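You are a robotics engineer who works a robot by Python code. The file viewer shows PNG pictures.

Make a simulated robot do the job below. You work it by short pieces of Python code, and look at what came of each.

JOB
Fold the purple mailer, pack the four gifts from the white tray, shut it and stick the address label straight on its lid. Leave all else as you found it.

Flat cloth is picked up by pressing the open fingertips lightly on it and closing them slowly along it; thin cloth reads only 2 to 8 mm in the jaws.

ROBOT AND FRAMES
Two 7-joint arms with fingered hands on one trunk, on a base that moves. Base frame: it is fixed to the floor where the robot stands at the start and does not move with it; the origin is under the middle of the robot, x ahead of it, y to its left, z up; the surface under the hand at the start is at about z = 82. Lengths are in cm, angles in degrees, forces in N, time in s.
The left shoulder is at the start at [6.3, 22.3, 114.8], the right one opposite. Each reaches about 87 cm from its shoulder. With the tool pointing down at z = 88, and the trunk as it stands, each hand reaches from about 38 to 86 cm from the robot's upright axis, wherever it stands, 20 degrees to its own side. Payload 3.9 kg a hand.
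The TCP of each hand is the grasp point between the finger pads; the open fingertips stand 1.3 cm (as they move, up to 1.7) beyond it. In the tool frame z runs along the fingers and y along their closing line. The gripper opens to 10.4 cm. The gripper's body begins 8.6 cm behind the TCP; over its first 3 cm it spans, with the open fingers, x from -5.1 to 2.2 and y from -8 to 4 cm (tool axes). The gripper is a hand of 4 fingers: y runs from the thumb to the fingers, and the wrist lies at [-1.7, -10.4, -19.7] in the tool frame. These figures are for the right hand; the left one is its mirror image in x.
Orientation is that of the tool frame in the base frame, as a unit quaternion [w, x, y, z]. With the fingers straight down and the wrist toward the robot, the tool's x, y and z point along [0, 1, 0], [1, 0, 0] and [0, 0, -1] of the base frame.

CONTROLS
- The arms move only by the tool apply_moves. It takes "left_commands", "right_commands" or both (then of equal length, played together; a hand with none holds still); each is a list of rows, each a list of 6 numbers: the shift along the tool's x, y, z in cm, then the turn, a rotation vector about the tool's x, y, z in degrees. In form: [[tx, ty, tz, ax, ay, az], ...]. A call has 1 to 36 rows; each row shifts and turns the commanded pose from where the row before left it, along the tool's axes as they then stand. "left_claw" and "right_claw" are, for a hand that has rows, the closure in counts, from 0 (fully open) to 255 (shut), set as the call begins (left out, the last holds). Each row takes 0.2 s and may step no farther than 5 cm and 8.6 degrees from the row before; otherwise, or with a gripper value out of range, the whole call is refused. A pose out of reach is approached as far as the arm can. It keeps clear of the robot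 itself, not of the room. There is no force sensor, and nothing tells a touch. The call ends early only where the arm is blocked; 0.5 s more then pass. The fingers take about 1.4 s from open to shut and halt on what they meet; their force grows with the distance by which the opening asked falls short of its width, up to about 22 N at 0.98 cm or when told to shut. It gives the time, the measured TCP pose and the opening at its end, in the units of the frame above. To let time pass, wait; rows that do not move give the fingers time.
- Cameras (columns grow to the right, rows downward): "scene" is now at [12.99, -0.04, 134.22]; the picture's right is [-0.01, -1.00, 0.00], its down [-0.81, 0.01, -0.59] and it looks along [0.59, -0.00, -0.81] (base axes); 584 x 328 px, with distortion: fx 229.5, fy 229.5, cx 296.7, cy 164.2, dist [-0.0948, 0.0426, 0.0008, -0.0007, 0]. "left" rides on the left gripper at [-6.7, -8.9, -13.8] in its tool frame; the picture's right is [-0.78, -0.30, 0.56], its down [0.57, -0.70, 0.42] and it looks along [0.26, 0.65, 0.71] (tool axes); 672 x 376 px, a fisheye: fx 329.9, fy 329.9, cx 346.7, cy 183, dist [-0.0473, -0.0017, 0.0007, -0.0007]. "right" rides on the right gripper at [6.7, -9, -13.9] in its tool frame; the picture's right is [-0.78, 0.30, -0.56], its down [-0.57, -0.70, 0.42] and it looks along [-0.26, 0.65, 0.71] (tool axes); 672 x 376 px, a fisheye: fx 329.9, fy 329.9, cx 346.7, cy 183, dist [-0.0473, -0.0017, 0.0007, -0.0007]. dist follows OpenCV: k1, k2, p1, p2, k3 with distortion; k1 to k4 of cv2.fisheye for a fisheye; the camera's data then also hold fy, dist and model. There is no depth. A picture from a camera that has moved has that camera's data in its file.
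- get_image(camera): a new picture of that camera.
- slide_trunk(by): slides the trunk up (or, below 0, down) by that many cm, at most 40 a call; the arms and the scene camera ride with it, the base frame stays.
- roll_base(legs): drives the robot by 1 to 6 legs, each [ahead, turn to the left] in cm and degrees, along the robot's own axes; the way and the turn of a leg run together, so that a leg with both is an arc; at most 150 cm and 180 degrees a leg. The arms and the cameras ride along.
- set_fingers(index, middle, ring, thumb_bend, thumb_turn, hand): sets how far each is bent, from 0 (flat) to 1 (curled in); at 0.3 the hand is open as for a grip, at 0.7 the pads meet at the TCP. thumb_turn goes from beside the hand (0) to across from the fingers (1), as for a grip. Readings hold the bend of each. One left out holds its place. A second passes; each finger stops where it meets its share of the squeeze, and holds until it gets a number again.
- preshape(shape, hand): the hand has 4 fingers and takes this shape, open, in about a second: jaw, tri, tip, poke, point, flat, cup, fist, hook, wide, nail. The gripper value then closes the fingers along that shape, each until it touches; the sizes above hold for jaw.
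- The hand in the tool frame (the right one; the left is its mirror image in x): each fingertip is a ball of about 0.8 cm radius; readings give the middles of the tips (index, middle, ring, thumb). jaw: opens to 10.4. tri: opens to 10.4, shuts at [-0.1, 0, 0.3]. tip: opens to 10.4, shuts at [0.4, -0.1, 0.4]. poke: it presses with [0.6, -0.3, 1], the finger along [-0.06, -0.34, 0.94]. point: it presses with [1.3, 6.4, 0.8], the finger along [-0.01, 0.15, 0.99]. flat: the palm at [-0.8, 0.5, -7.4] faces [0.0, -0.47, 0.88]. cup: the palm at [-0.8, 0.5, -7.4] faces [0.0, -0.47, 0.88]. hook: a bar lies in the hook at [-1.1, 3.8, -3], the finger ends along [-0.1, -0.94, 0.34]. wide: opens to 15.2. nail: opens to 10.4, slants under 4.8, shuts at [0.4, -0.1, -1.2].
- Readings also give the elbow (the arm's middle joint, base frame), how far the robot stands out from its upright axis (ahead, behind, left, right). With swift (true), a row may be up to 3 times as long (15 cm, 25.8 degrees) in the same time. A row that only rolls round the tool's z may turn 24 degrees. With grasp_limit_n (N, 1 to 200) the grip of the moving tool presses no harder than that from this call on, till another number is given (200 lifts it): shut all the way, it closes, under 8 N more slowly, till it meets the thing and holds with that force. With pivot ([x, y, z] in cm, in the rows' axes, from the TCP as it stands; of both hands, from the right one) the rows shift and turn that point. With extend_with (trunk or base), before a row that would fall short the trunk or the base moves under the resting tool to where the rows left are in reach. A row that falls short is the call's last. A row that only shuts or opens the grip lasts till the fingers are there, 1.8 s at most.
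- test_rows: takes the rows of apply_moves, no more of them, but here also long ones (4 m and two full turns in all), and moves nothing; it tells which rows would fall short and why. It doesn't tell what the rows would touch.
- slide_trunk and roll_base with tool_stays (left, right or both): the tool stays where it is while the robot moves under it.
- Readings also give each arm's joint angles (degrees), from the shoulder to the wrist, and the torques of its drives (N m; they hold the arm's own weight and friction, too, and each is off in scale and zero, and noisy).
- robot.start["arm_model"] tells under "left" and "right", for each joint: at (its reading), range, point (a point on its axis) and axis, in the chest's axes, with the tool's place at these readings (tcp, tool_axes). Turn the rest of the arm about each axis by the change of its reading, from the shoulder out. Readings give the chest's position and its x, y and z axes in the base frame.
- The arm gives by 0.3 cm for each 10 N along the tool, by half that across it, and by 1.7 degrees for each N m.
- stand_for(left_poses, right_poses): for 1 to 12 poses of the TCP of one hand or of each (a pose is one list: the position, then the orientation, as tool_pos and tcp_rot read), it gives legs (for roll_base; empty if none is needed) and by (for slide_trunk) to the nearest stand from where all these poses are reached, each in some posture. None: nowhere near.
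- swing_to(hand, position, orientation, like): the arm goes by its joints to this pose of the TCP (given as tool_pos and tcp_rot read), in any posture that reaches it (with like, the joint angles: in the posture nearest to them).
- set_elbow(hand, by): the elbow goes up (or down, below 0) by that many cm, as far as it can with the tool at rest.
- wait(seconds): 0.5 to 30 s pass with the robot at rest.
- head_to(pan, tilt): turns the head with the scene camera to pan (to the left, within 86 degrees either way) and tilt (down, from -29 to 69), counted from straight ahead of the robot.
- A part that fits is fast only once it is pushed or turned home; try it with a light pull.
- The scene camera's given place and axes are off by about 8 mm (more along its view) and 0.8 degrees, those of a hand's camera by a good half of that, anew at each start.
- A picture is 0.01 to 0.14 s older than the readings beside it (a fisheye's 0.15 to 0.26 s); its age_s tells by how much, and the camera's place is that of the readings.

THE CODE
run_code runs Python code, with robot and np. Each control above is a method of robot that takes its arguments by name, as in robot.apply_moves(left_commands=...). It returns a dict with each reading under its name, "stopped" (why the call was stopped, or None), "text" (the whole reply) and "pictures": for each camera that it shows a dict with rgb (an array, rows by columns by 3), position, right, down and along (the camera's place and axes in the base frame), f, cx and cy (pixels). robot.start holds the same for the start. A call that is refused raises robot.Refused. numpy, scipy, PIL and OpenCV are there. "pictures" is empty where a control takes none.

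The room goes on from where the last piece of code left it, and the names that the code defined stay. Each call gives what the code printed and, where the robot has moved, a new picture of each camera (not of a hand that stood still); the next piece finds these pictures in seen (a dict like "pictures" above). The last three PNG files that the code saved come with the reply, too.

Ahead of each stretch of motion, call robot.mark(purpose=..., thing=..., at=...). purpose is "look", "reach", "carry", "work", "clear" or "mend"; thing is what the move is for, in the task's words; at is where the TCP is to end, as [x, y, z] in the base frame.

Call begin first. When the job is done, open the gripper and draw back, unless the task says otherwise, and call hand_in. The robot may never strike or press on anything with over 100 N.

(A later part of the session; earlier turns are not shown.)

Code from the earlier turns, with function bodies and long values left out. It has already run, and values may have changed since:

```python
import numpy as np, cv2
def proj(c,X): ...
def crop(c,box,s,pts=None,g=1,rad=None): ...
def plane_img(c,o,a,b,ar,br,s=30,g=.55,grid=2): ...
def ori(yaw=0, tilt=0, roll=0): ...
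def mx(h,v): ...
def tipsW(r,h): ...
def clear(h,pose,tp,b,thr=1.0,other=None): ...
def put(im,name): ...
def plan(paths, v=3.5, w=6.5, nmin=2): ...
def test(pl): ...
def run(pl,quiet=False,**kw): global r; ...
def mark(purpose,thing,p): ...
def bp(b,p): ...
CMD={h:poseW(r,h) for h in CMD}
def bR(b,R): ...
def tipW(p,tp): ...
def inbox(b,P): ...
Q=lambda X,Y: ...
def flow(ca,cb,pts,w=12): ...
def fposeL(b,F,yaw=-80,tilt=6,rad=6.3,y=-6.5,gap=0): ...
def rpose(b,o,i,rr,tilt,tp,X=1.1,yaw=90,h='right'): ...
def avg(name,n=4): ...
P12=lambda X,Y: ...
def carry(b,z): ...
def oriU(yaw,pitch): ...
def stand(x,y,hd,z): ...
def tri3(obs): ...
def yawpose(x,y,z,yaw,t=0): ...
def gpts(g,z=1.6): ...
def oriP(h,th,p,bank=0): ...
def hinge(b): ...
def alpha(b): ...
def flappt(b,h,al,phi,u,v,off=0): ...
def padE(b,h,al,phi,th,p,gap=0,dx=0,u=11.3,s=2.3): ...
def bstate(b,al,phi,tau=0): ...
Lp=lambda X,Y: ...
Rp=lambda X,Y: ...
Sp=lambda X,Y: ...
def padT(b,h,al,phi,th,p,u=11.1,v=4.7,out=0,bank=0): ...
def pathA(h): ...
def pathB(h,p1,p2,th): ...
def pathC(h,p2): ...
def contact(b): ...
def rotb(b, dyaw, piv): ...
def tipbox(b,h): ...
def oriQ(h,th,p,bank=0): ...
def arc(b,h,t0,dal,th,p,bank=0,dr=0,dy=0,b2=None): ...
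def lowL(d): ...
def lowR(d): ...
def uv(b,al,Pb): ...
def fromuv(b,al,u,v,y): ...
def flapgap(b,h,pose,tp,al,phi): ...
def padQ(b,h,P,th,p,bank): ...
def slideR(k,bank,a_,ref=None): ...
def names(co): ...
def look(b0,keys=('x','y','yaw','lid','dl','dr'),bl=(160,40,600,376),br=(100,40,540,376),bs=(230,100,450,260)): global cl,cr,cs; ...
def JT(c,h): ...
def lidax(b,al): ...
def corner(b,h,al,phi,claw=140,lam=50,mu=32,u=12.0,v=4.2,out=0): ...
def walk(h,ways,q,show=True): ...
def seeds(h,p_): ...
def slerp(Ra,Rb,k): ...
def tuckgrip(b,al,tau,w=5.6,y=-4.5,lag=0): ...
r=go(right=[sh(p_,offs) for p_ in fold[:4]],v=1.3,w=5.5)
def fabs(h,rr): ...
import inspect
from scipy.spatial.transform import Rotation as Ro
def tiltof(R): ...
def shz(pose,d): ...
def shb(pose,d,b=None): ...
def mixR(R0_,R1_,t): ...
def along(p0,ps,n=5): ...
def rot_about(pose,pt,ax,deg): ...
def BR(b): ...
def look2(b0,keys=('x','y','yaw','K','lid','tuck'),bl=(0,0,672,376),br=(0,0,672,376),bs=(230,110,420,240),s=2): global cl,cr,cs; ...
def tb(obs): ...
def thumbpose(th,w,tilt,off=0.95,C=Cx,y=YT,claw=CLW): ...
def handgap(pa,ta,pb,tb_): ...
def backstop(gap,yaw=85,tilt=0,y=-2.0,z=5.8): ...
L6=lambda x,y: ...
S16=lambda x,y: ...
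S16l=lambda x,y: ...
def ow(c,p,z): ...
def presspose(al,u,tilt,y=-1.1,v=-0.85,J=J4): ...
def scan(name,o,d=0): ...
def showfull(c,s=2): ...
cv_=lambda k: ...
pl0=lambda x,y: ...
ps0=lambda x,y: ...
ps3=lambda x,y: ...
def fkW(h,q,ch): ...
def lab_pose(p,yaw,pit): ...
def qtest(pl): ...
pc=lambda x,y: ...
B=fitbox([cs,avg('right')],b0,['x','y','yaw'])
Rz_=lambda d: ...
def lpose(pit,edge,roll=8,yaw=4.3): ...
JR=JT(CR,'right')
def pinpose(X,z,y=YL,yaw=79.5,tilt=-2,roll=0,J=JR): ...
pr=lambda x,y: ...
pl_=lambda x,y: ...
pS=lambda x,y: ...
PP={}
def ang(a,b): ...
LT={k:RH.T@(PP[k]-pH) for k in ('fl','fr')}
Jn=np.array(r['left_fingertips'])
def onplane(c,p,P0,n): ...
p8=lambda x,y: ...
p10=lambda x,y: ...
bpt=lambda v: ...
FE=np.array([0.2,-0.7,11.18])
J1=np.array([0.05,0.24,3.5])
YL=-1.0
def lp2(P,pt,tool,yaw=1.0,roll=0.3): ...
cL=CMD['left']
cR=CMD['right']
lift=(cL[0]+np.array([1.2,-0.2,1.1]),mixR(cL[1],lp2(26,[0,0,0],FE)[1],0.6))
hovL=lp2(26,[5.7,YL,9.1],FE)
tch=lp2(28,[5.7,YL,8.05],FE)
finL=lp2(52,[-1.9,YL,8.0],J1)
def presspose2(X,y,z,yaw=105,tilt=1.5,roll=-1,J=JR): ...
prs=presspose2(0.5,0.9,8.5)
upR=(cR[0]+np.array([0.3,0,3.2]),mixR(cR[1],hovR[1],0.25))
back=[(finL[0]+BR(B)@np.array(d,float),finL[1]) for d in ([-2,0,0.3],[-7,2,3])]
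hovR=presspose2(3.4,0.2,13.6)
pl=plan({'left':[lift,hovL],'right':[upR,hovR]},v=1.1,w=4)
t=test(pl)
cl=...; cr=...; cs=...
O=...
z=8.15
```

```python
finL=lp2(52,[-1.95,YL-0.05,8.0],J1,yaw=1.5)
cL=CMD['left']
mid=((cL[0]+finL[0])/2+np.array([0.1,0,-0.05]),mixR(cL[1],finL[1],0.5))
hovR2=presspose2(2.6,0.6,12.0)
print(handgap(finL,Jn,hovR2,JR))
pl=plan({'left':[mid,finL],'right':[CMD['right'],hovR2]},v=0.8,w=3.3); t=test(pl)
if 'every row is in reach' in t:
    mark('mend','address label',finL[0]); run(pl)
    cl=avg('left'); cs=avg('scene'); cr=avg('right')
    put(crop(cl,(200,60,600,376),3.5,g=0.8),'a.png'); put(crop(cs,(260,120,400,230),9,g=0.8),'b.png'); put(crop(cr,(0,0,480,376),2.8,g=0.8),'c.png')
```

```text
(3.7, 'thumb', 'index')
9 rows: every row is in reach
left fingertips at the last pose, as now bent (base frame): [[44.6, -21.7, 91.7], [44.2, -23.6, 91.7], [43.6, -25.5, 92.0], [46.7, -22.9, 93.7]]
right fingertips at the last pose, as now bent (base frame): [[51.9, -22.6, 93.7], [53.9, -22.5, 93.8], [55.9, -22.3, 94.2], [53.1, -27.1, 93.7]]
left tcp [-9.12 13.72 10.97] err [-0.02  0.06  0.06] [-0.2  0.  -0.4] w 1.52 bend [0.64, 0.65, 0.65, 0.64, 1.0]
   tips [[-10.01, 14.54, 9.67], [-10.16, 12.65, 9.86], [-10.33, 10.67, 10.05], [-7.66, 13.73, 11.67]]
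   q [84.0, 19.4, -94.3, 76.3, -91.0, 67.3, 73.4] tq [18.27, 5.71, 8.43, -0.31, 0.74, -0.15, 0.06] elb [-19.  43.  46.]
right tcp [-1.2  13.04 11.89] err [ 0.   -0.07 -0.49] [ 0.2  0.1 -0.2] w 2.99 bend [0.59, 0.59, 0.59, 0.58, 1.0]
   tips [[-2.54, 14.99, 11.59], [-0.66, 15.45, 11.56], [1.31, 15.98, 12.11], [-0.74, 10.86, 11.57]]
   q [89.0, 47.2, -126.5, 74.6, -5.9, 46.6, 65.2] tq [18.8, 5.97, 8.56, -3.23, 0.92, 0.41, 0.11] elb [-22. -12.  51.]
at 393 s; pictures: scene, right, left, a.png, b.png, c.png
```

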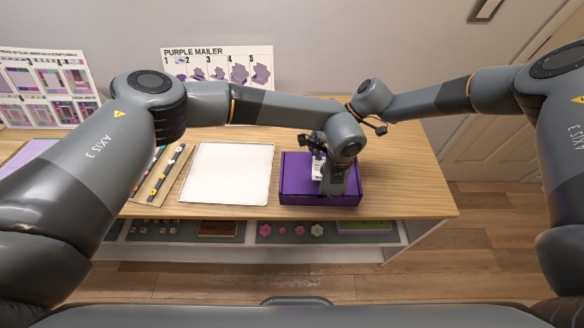

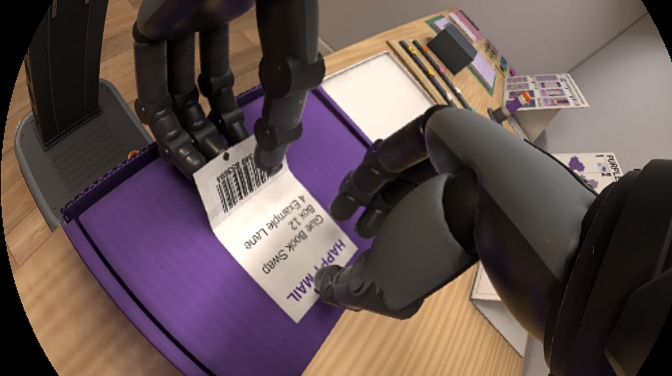

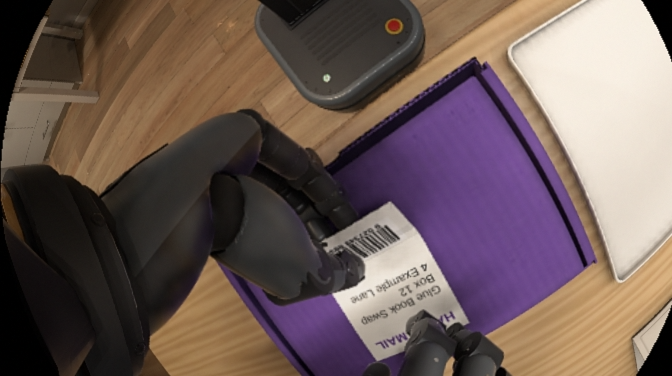

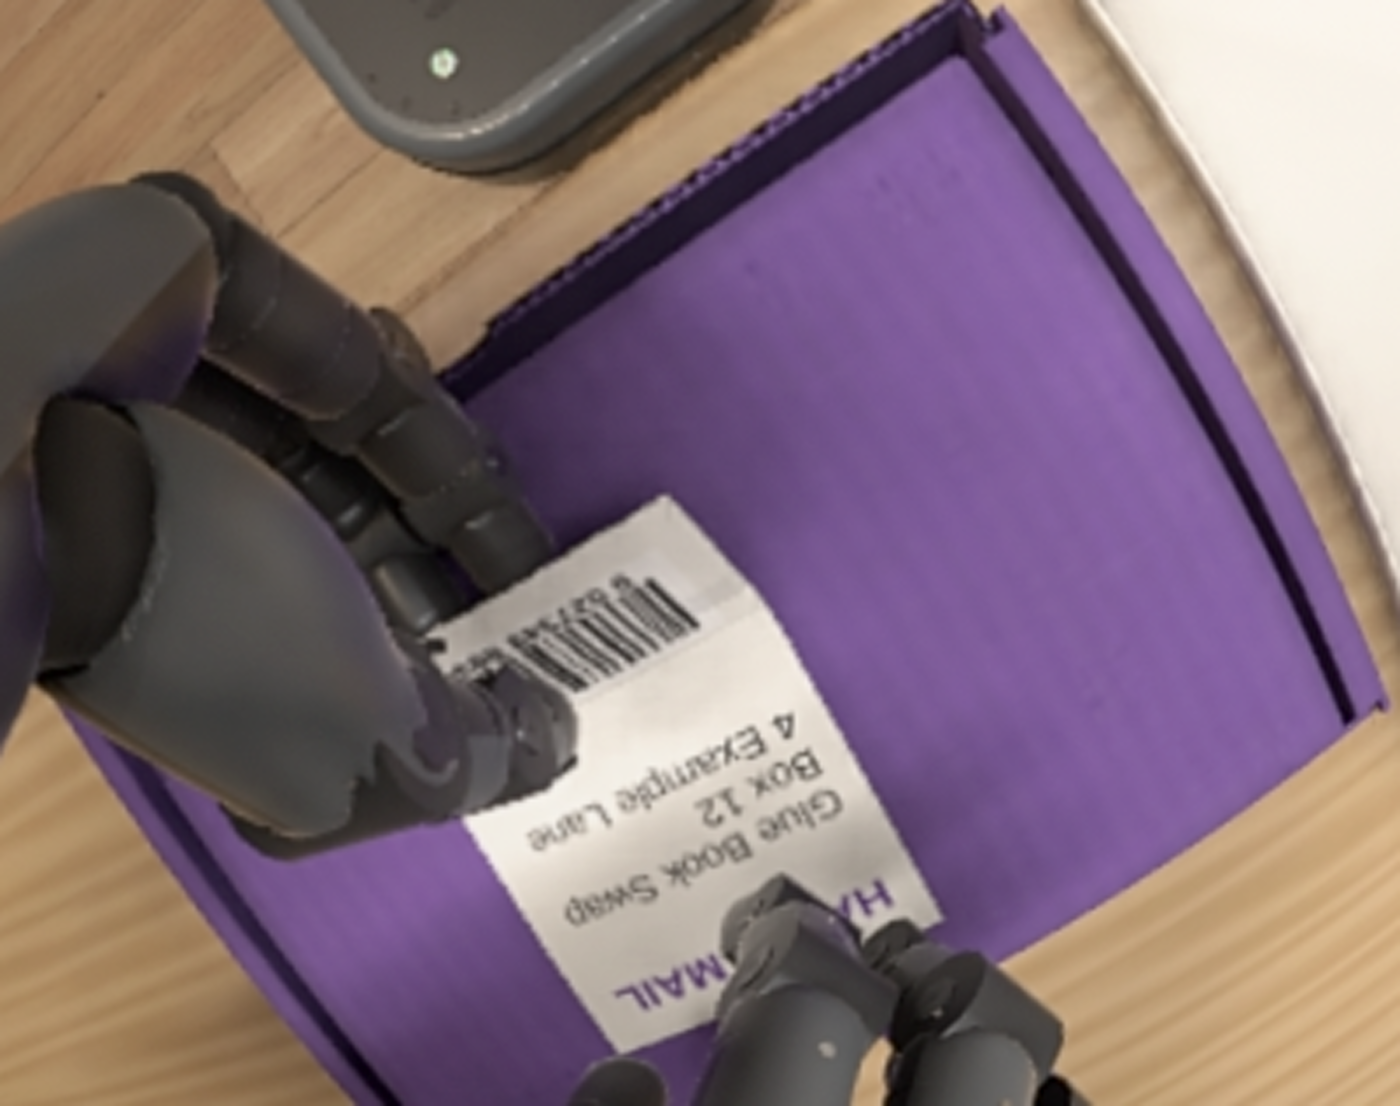

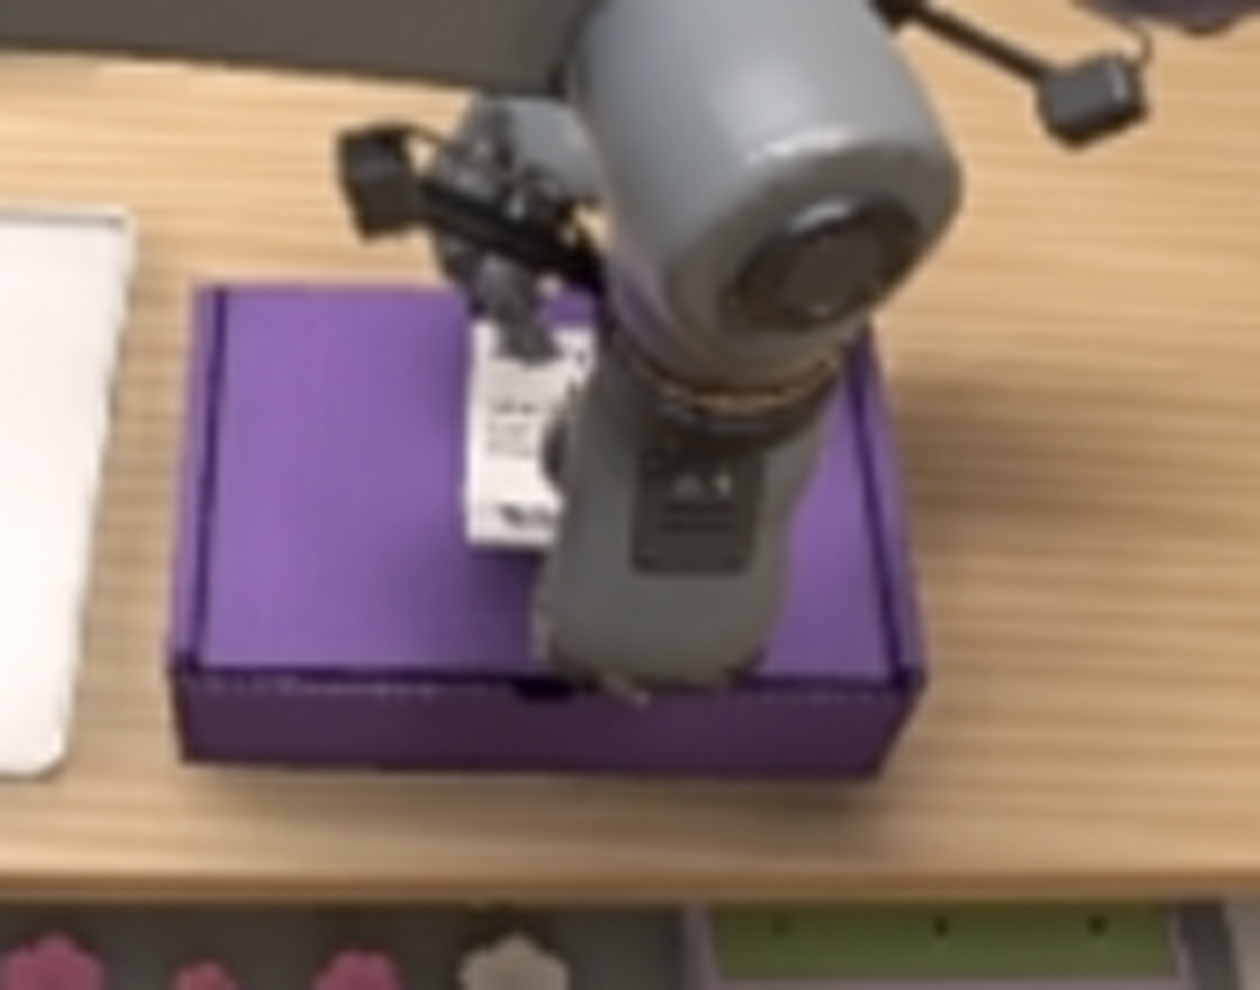

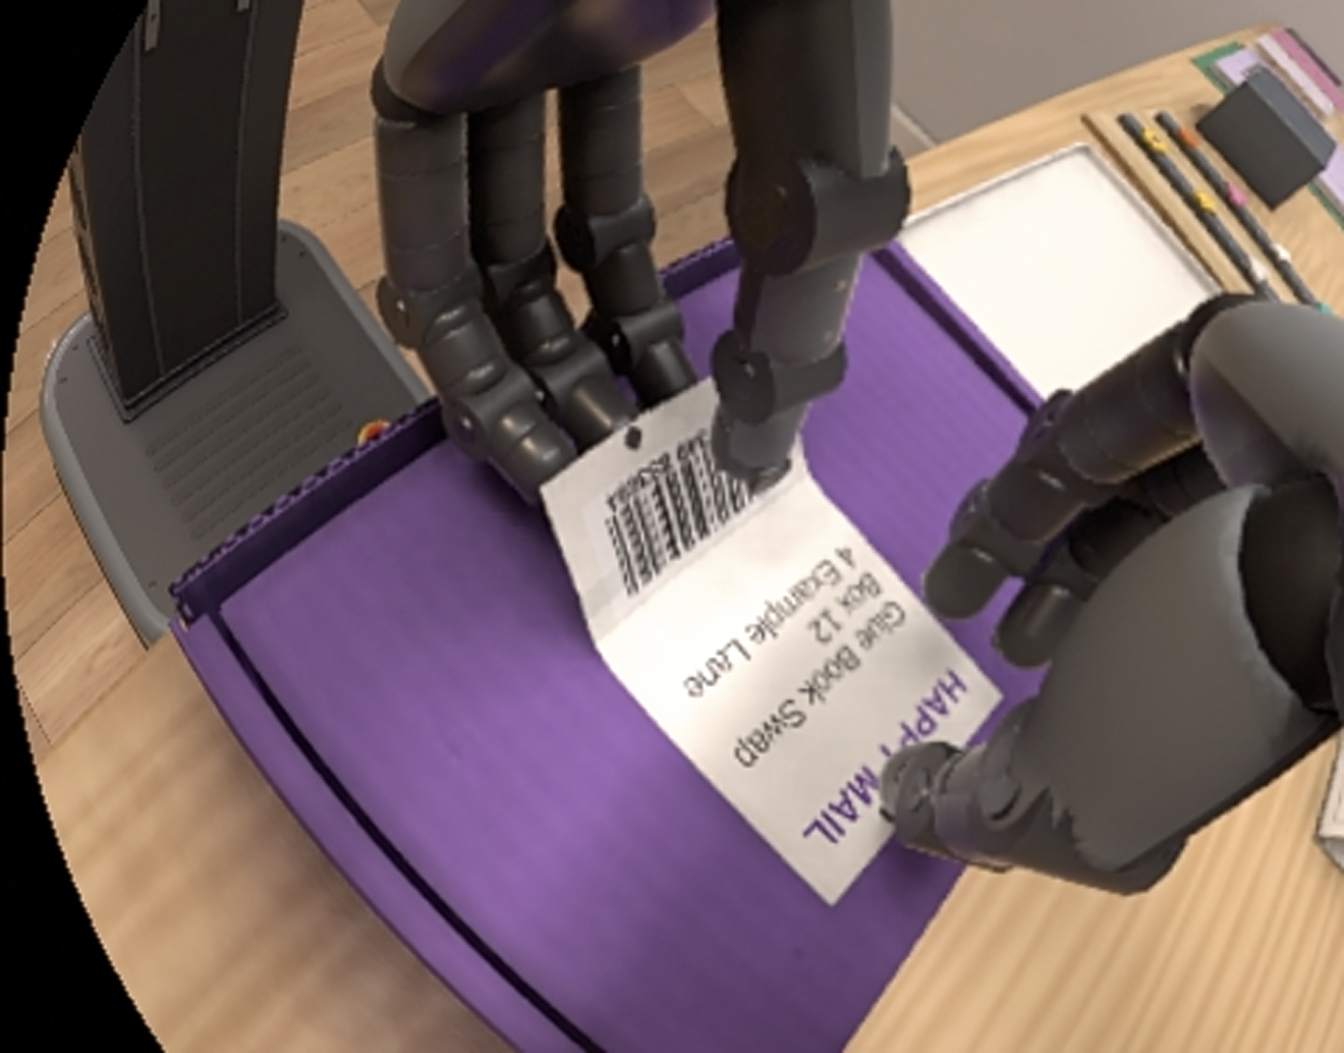

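```python
O={'fl':[(cr,pr(1003,695)),(cl,pl_(943,918))],'fr':[(cr,pr(832,908)),(cl,pl_(620,1053))],'jl':[(cr,pr(808,472)),(cl,pl_(760,592))],
'4':[(cr,pr(846,556)),(cl,pl_(788,722))],'e':[(cr,pr(693,688)),(cl,pl_(540,838))],'p':[(cr,pr(745,757)),(cl,pl_(577,912))]}
for k,o in O.items():
    p,e=tri3(o); PP[k]=np.array(p).ravel(); print(k,PP[k].round(2),inbox(B,PP[k]).round(2),e)
z=8.05
print('left cam: label',ang(ow(cl,pl_(943,918),z),ow(cl,pl_(620,1053),z)),'hinge',ang(ow(cl,pl_(1345,726),z),ow(cl,pl_(1000,960),z)),'crease',ang(ow(cl,pl_(958,55),7.75),ow(cl,pl_(470,402),7.75)))
print('right cam: label',ang(ow(cr,pr(1003,695),z),ow(cr,pr(832,908),z)),'crease',ang(ow(cr,pr(735,268),7.75),ow(cr,pr(220,604),7.75)))
print('label right edge',inbox(B,ow(cr,pr(598,650),8.1)).round(2),inbox(B,ow(cr,pr(832,908),z)).round(2))
```

```text
fl [ 0.85 16.68  8.38] [[5.94 2.25 8.38]] [0.07, 0.07]
fr [0.35 9.14 8.12] [[ 5.65 -5.3   8.12]] [0.09, 0.09]
jl [-6.81 17.31  8.27] [[-1.74  2.67  8.27]] [0.09, 0.09]
4 [-4.53 16.34  8.26] [[0.57 1.76 8.26]] [0.01, 0.01]
e [-5.02 10.82  8.07] [[ 0.23 -3.77  8.07]] [0.02, 0.02]
p [-3.2  10.48  8.11] [[ 2.06 -4.06  8.11]] [0.05, 0.05]
left cam: label -5.1 hinge -1.07 crease -1.38
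right cam: label -4.19 crease -1.59
label right edge [[-1.74 -4.86  8.1 ]] [[ 5.77 -5.24  8.05]]
at 393 s; pictures: none, as the robot has not moved
```

```python
cL=CMD['left']
pv=bpt([-1.8,-1.1,8.1])
q=rot_about(cL,pv,[0,0,1],3.0)
q=rot_about(q,pv,BR(B)[:,0],-1.3)
q=(q[0]+np.array([-0.1,0,-0.05]),q[1])
print(inbox(B,q[0]).round(2),inbox(B,cL[0]).round(2))
pl=plan({'left':[q]},v=0.5,w=1.3,nmin=3); t=test(pl)
if 'every row is in reach' in t:
    mark('mend','address label',q[0]); run(pl)
    cl=avg('left'); cs=avg('scene'); cr=avg('right')
    put(crop(cl,(200,60,600,376),3.5,g=0.8),'a.png'); put(crop(cr,(0,0,480,376),2.8,g=0.8),'c.png')
```

```text
[[-4.02 -1.1  10.86]] [[-3.92 -1.05 10.91]]
4 rows: every row is in reach
left fingertips at the last pose, as now bent (base frame): [[44.4, -21.8, 91.7], [44.1, -23.7, 91.8], [43.6, -25.6, 92.1], [46.6, -22.9, 93.7]]
left tcp [-9.08 13.63 10.87] err [0.12 0.02 0.01] [-0.2  0.  -0. ] w 1.42 bend [0.64, 0.64, 0.65, 0.64, 1.0]
   tips [[-10.02, 14.36, 9.55], [-9.94, 12.47, 9.65], [-10.11, 10.49, 10.02], [-7.62, 13.74, 11.56]]
   q [83.6, 19.7, -94.0, 76.5, -91.0, 66.4, 76.4] tq [17.96, 5.49, 8.66, -0.7, 0.89, 0.01, 0.04] elb [-19.  43.  46.]
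at 394 s; pictures: scene, left, a.png, c.png
```

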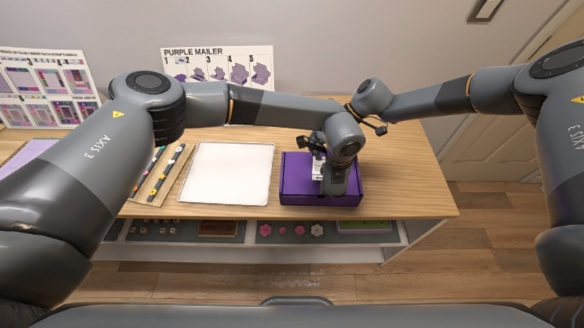

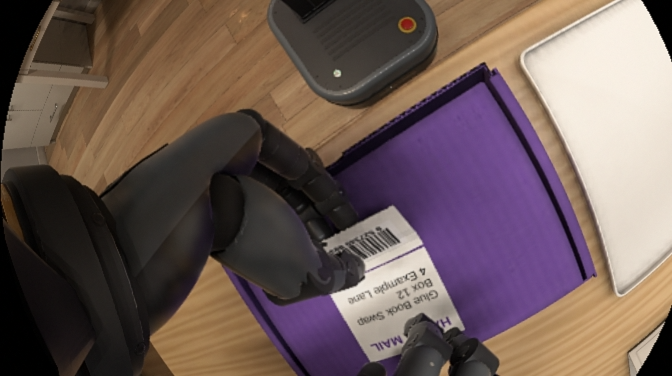

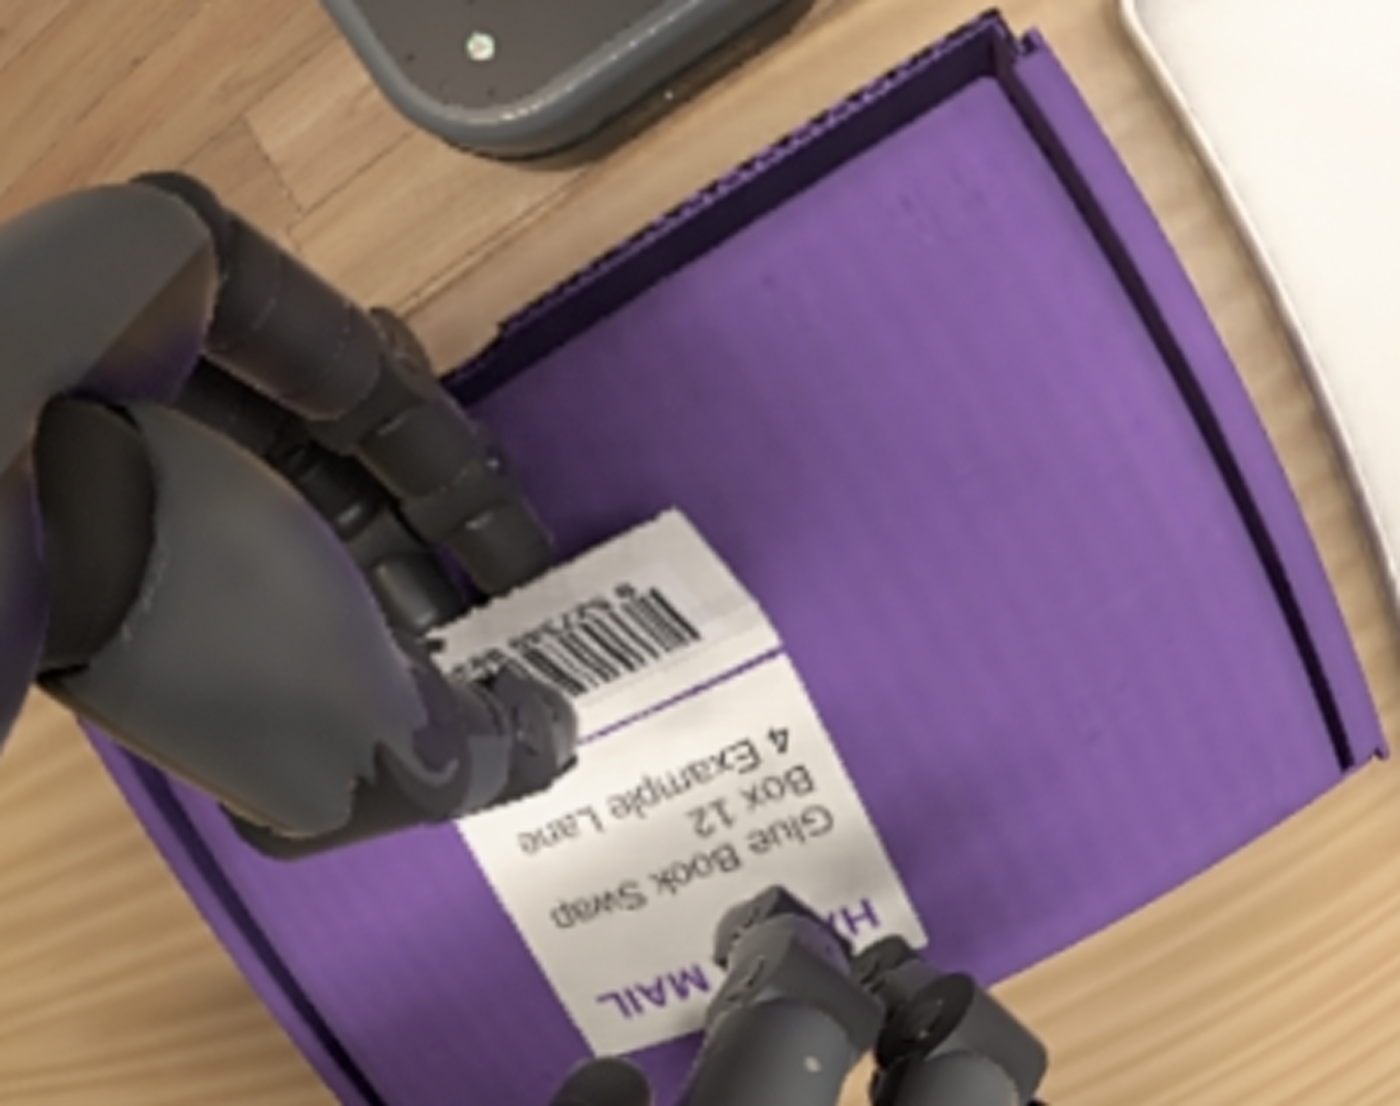

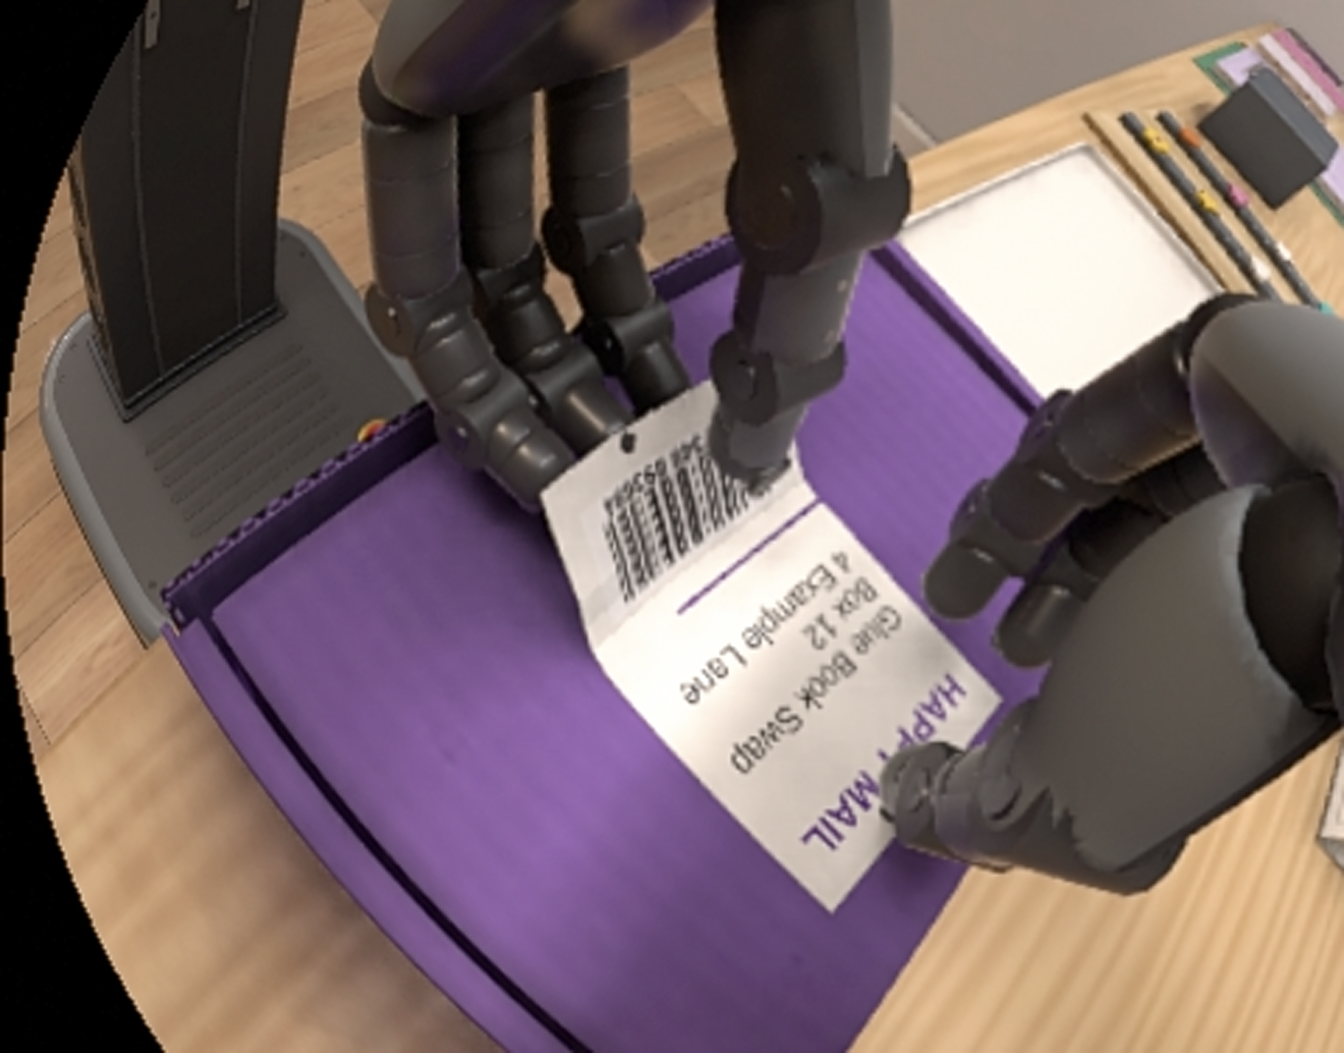

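```python
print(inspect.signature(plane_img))
def topview(c,b,z=8.0,s=45,xr=(-9.5,9.5),yr=(-13.5,13.5)):
    import cv2
    X=np.arange(xr[1],xr[0],-1/s); Y=np.arange(yr[1],yr[0],-1/s)
    XX,YY=np.meshgrid(X,Y,indexing='ij')
    ZZ=z+(XX-7.7)*0.4/15.5+0.1
    Pb=np.stack([XX,YY,ZZ],-1).reshape(-1,3)
    Pw=Pb@BR(b).T+np.array([b['x'],b['y'],0])
    uvp=np.array(proj(c,Pw)).reshape(len(X),len(Y),-1)[...,:2].astype(np.float32)
    im=cv2.remap(np.asarray(c['rgb'],np.float32),uvp[...,0],uvp[...,1],cv2.INTER_CUBIC)
    im=255*(np.clip(im,0,255)/255)**0.8
    return im.astype(np.uint8)
from PIL import Image
Image.fromarray(topview(cl,B)).save('a.png'); Image.fromarray(topview(cr,B)).save('b.png')
```

```text
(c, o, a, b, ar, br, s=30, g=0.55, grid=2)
at 394 s; pictures: a.png, b.png
```

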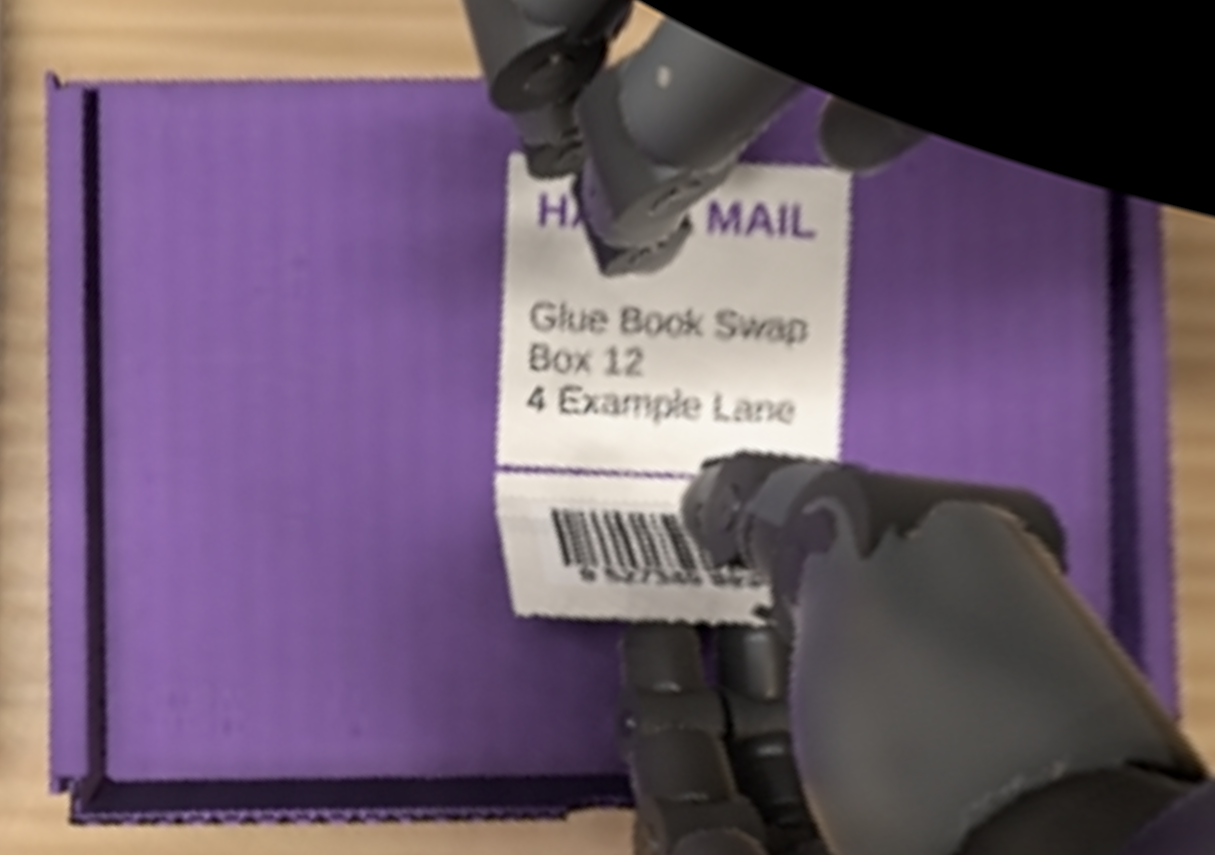

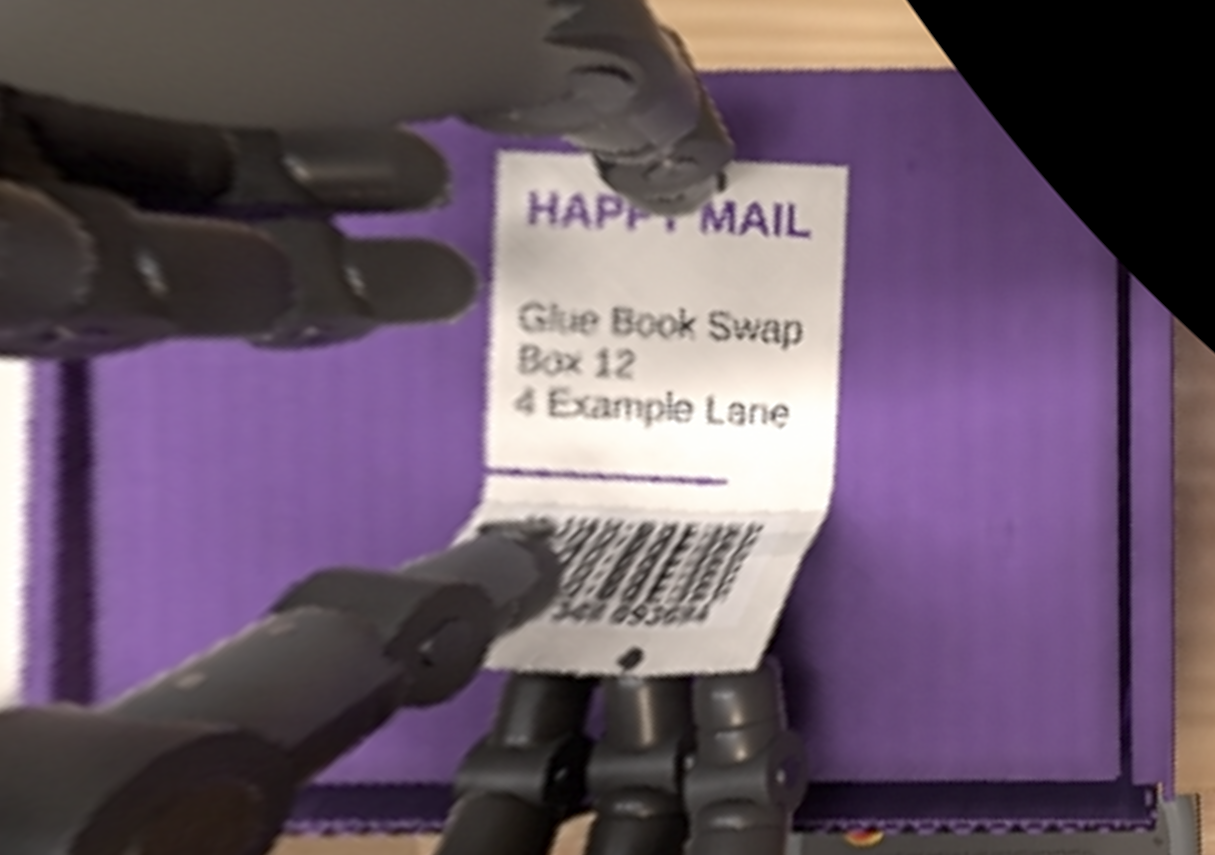

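```python
cL=CMD['left']; Jn=np.array(r['left_fingertips'])
c0=inbox(B,tipW(cL,Jn))[1]; print(c0)
Yb=BR(B)[:,1]
def rollpose(dP,X,z):
    R=Ro.from_rotvec(Yb*np.radians(dP)).as_matrix()@cL[1]
    return (bpt([X,c0[1],z])-R@Jn[1],R)
ro=[rollpose(6,-5.15,9.3),rollpose(12,-5.6,9.1),rollpose(14,-7.0,9.25)]
prs=presspose2(3.0,0.7,8.25,yaw=100)
print(inbox(B,tipW(prs,JR)).round(2).tolist())
for q in [cL]+ro: print(inbox(B,tipW(q,Jn)).round(2).tolist(),handgap(q,Jn,prs,JR),clear('left',q,Jn,B,thr=0.7))
print(qtest(plan({'left':[cL]+ro,'right':[prs]*4},v=0.6,w=3)))
```

```text
[-4.84006279 -2.28108423  9.63745173]
[[3.0, 0.7, 8.25], [4.9, 1.06, 8.26], [6.9, 1.4, 8.69], [4.62, -3.71, 8.27]]
[[-4.97, -0.39, 9.54], [-4.84, -2.28, 9.64], [-4.96, -4.27, 10.0], [-2.56, -0.95, 11.55]] (3.4, 'thumb', 'index') []
[[-5.29, -0.39, 9.22], [-5.15, -2.28, 9.3], [-5.23, -4.27, 9.67], [-2.68, -0.95, 10.96]] (3.2, 'thumb', 'index') ['lid-indextip 0.6']
[[-5.75, -0.39, 9.04], [-5.6, -2.28, 9.1], [-5.64, -4.27, 9.48], [-2.97, -0.95, 10.5]] (3.2, 'thumb', 'index') ['lid-indextip 0.4']
[[-7.15, -0.39, 9.19], [-7.0, -2.28, 9.25], [-7.03, -4.27, 9.63], [-4.33, -0.95, 10.55]] (4.3, 'thumb', 'index') ['lid-indextip 0.6']
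every row is in reach
at 394 s; pictures: scene
```

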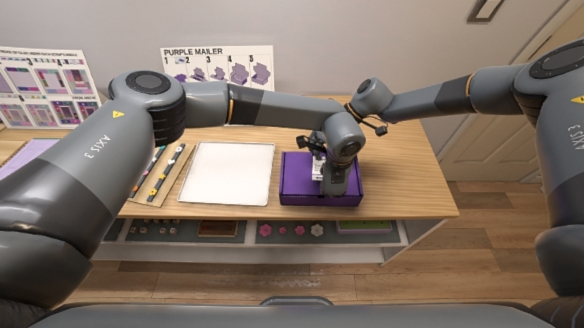

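```python
prs=presspose2(1.1,0.65,8.2,yaw=103); pre_=presspose2(1.1,0.65,9.7,yaw=103)
print([handgap(q,Jn,prs,JR) for q in [cL]+ro])
print(qtest(plan({'left':[cL,cL]+ro,'right':[pre_]+[prs]*4},v=0.6,w=3)))
pl=plan({'right':[pre_,prs]},v=0.55,w=3); t=test(pl)
if 'every row is in reach' in t and min(handgap(q,Jn,prs,JR)[0] for q in [cL]+ro)>1.2:
    mark('work','address label',prs[0]); run(pl)
    print(inbox(B,tipsW(r,'right')).round(2).tolist())
    cl=avg('left'); cs=avg('scene'); cr=avg('right')
    put(crop(cl,(200,60,600,376),3.5,g=0.8),'a.png'); put(crop(cr,(0,0,480,376),2.8,g=0.8),'c.png')
```

```text
[(1.6, 'thumb', 'index'), (1.4, 'thumb', 'index'), (1.3, 'thumb', 'index'), (2.5, 'thumb', 'index')]
every row is in reach
9 rows: every row is in reach
right fingertips at the last pose, as now bent (base frame): [[50.5, -22.2, 90.0], [52.5, -22.2, 90.0], [54.5, -22.1, 90.4], [51.5, -26.7, 89.9]]
right tcp [-2.62 13.01  9.24] err [ 0.15 -0.15  0.66] [-0.5 -0.  -0.6] w 2.95 bend [0.59, 0.59, 0.59, 0.59, 1.0]
   tips [[-3.88, 15.01, 8.92], [-1.97, 15.39, 8.89], [0.02, 15.84, 9.43], [-2.27, 10.9, 8.92]]
   q [86.2, 47.3, -126.3, 76.7, -6.3, 41.4, 65.2] tq [9.91, 2.38, 1.77, -1.53, -0.44, -1.66, -0.32] elb [-22. -12.  50.]
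[[1.26, 0.44, 8.92], [3.15, 0.88, 8.89], [5.13, 1.38, 9.43], [2.98, -3.62, 8.92]]
at 396 s; pictures: scene, right, a.png, c.png
```

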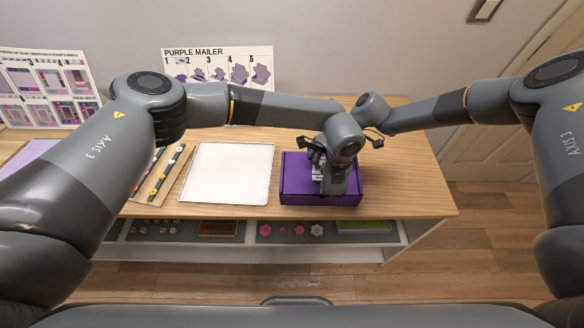

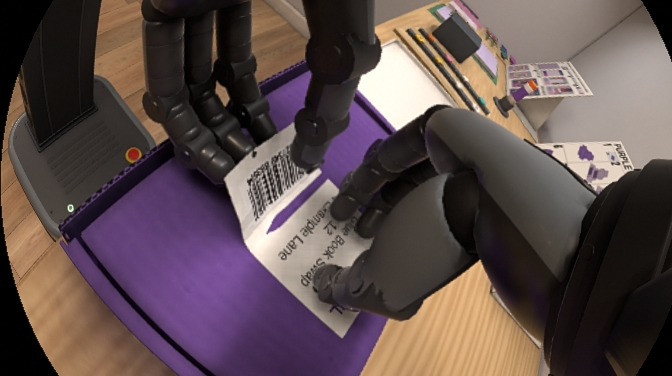

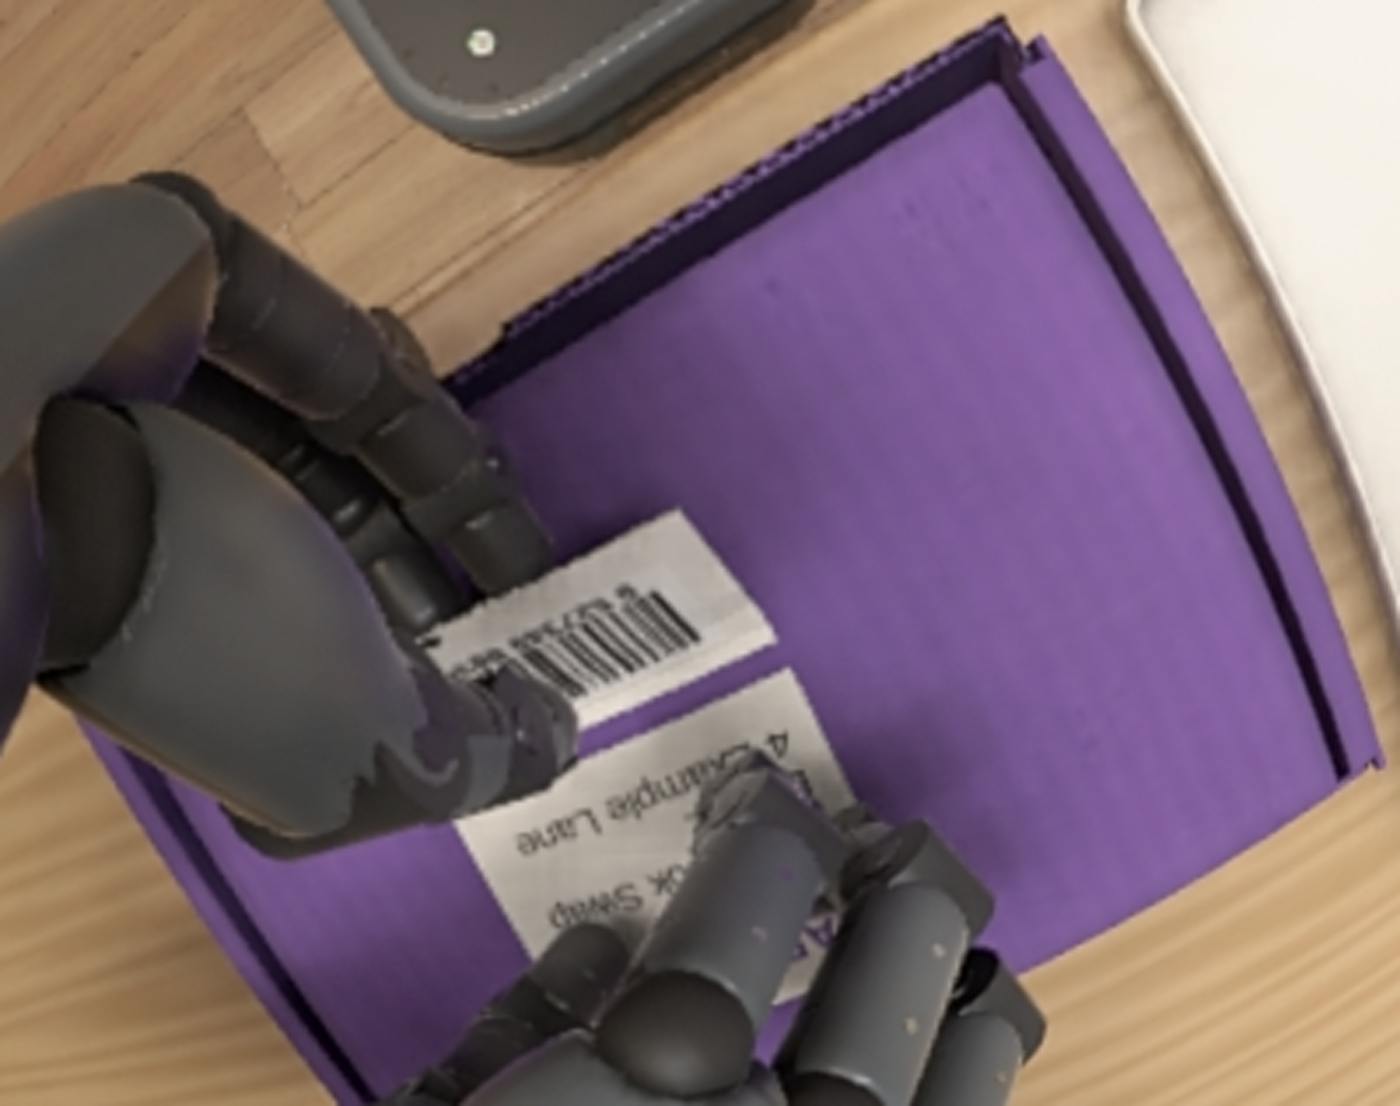

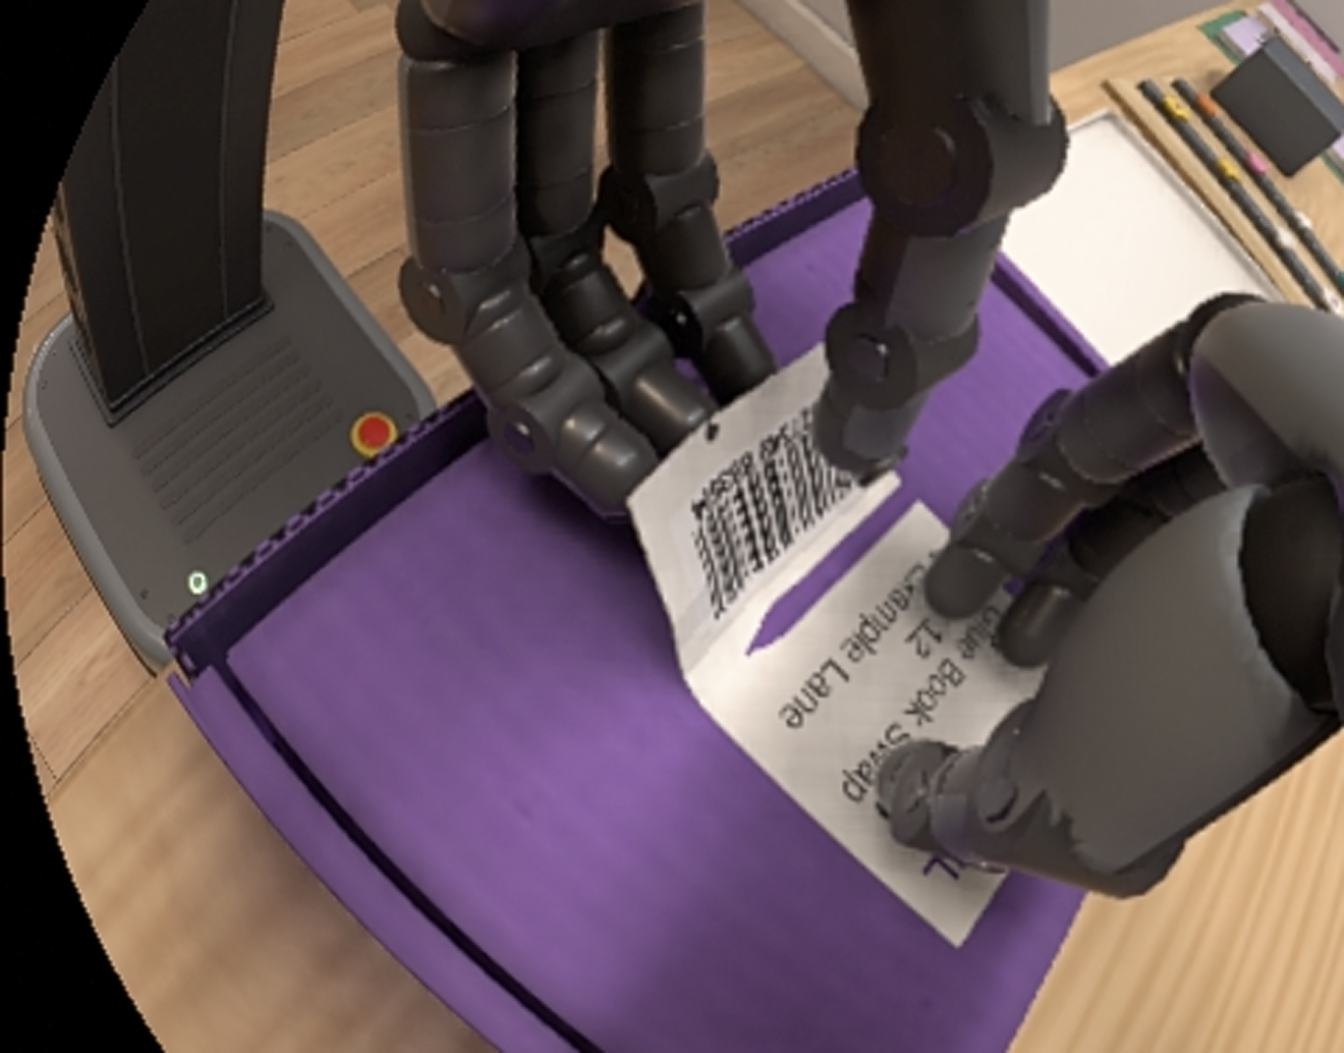

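```python
cR=CMD['right']; pr2=(cR[0]+np.array([0,0,-0.15]),cR[1])
pl=plan({'left':ro,'right':[pr2]*3},v=0.4,w=2.5); t=test(pl)
if 'every row is in reach' in t:
    mark('clear','address label',ro[-1][0]); run(pl)
    print(inbox(B,tipsW(r,'right')).round(2).tolist(),inbox(B,tipsW(r,'left')).round(2).tolist())
    cl=avg('left'); cs=avg('scene'); cr=avg('right')
    put(crop(cl,(200,60,600,376),3.5,g=0.8),'a.png'); put(crop(cr,(0,0,480,376),2.8,g=0.8),'c.png')
```

```text
10 rows: every row is in reach
left fingertips at the last pose, as now bent (base frame): [[42.3, -21.4, 91.3], [41.9, -23.3, 91.3], [41.6, -25.2, 91.7], [44.9, -22.5, 92.6]]
right fingertips at the last pose, as now bent (base frame): [[50.5, -22.2, 89.8], [52.5, -22.2, 89.8], [54.5, -22.1, 90.3], [51.4, -26.6, 89.8]]
left tcp [-11.17  13.73  10.01] err [-0.09  0.06 -0.22] [ 0.1 -0.3  0.1] w 1.55 bend [0.64, 0.65, 0.65, 0.64, 1.0]
   tips [[-12.39, 14.48, 8.96], [-12.3, 12.54, 9.1], [-12.37, 10.59, 9.4], [-9.59, 13.84, 10.34]]
   q [79.0, 17.3, -91.0, 67.4, -80.2, 74.1, 65.4] tq [18.3, 5.5, 8.32, 0.1, 1.0, 0.03, 0.06] elb [-19.  43.  43.]
right tcp [-2.82 13.11  9.26] err [-0.05 -0.05  0.83] [-0.7 -0.2 -0.6] w 2.85 bend [0.59, 0.59, 0.59, 0.59, 1.0]
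   tips [[-4.08, 15.1, 8.92], [-2.17, 15.48, 8.9], [-0.18, 15.94, 9.45], [-2.4, 10.87, 8.91]]
   q [86.4, 47.2, -126.4, 77.0, -6.4, 41.1, 65.5] tq [8.75, 2.74, 1.52, -2.4, -0.4, -2.09, -0.55] elb [-22. -13.  50.]
[[1.06, 0.53, 8.92], [2.95, 0.97, 8.9], [4.93, 1.48, 9.45], [2.86, -3.65, 8.91]] [[-7.24, -0.32, 8.96], [-7.09, -2.26, 9.1], [-7.11, -4.21, 9.4], [-4.42, -0.89, 10.34]]
at 399 s; pictures: scene, left, a.png, c.png
```

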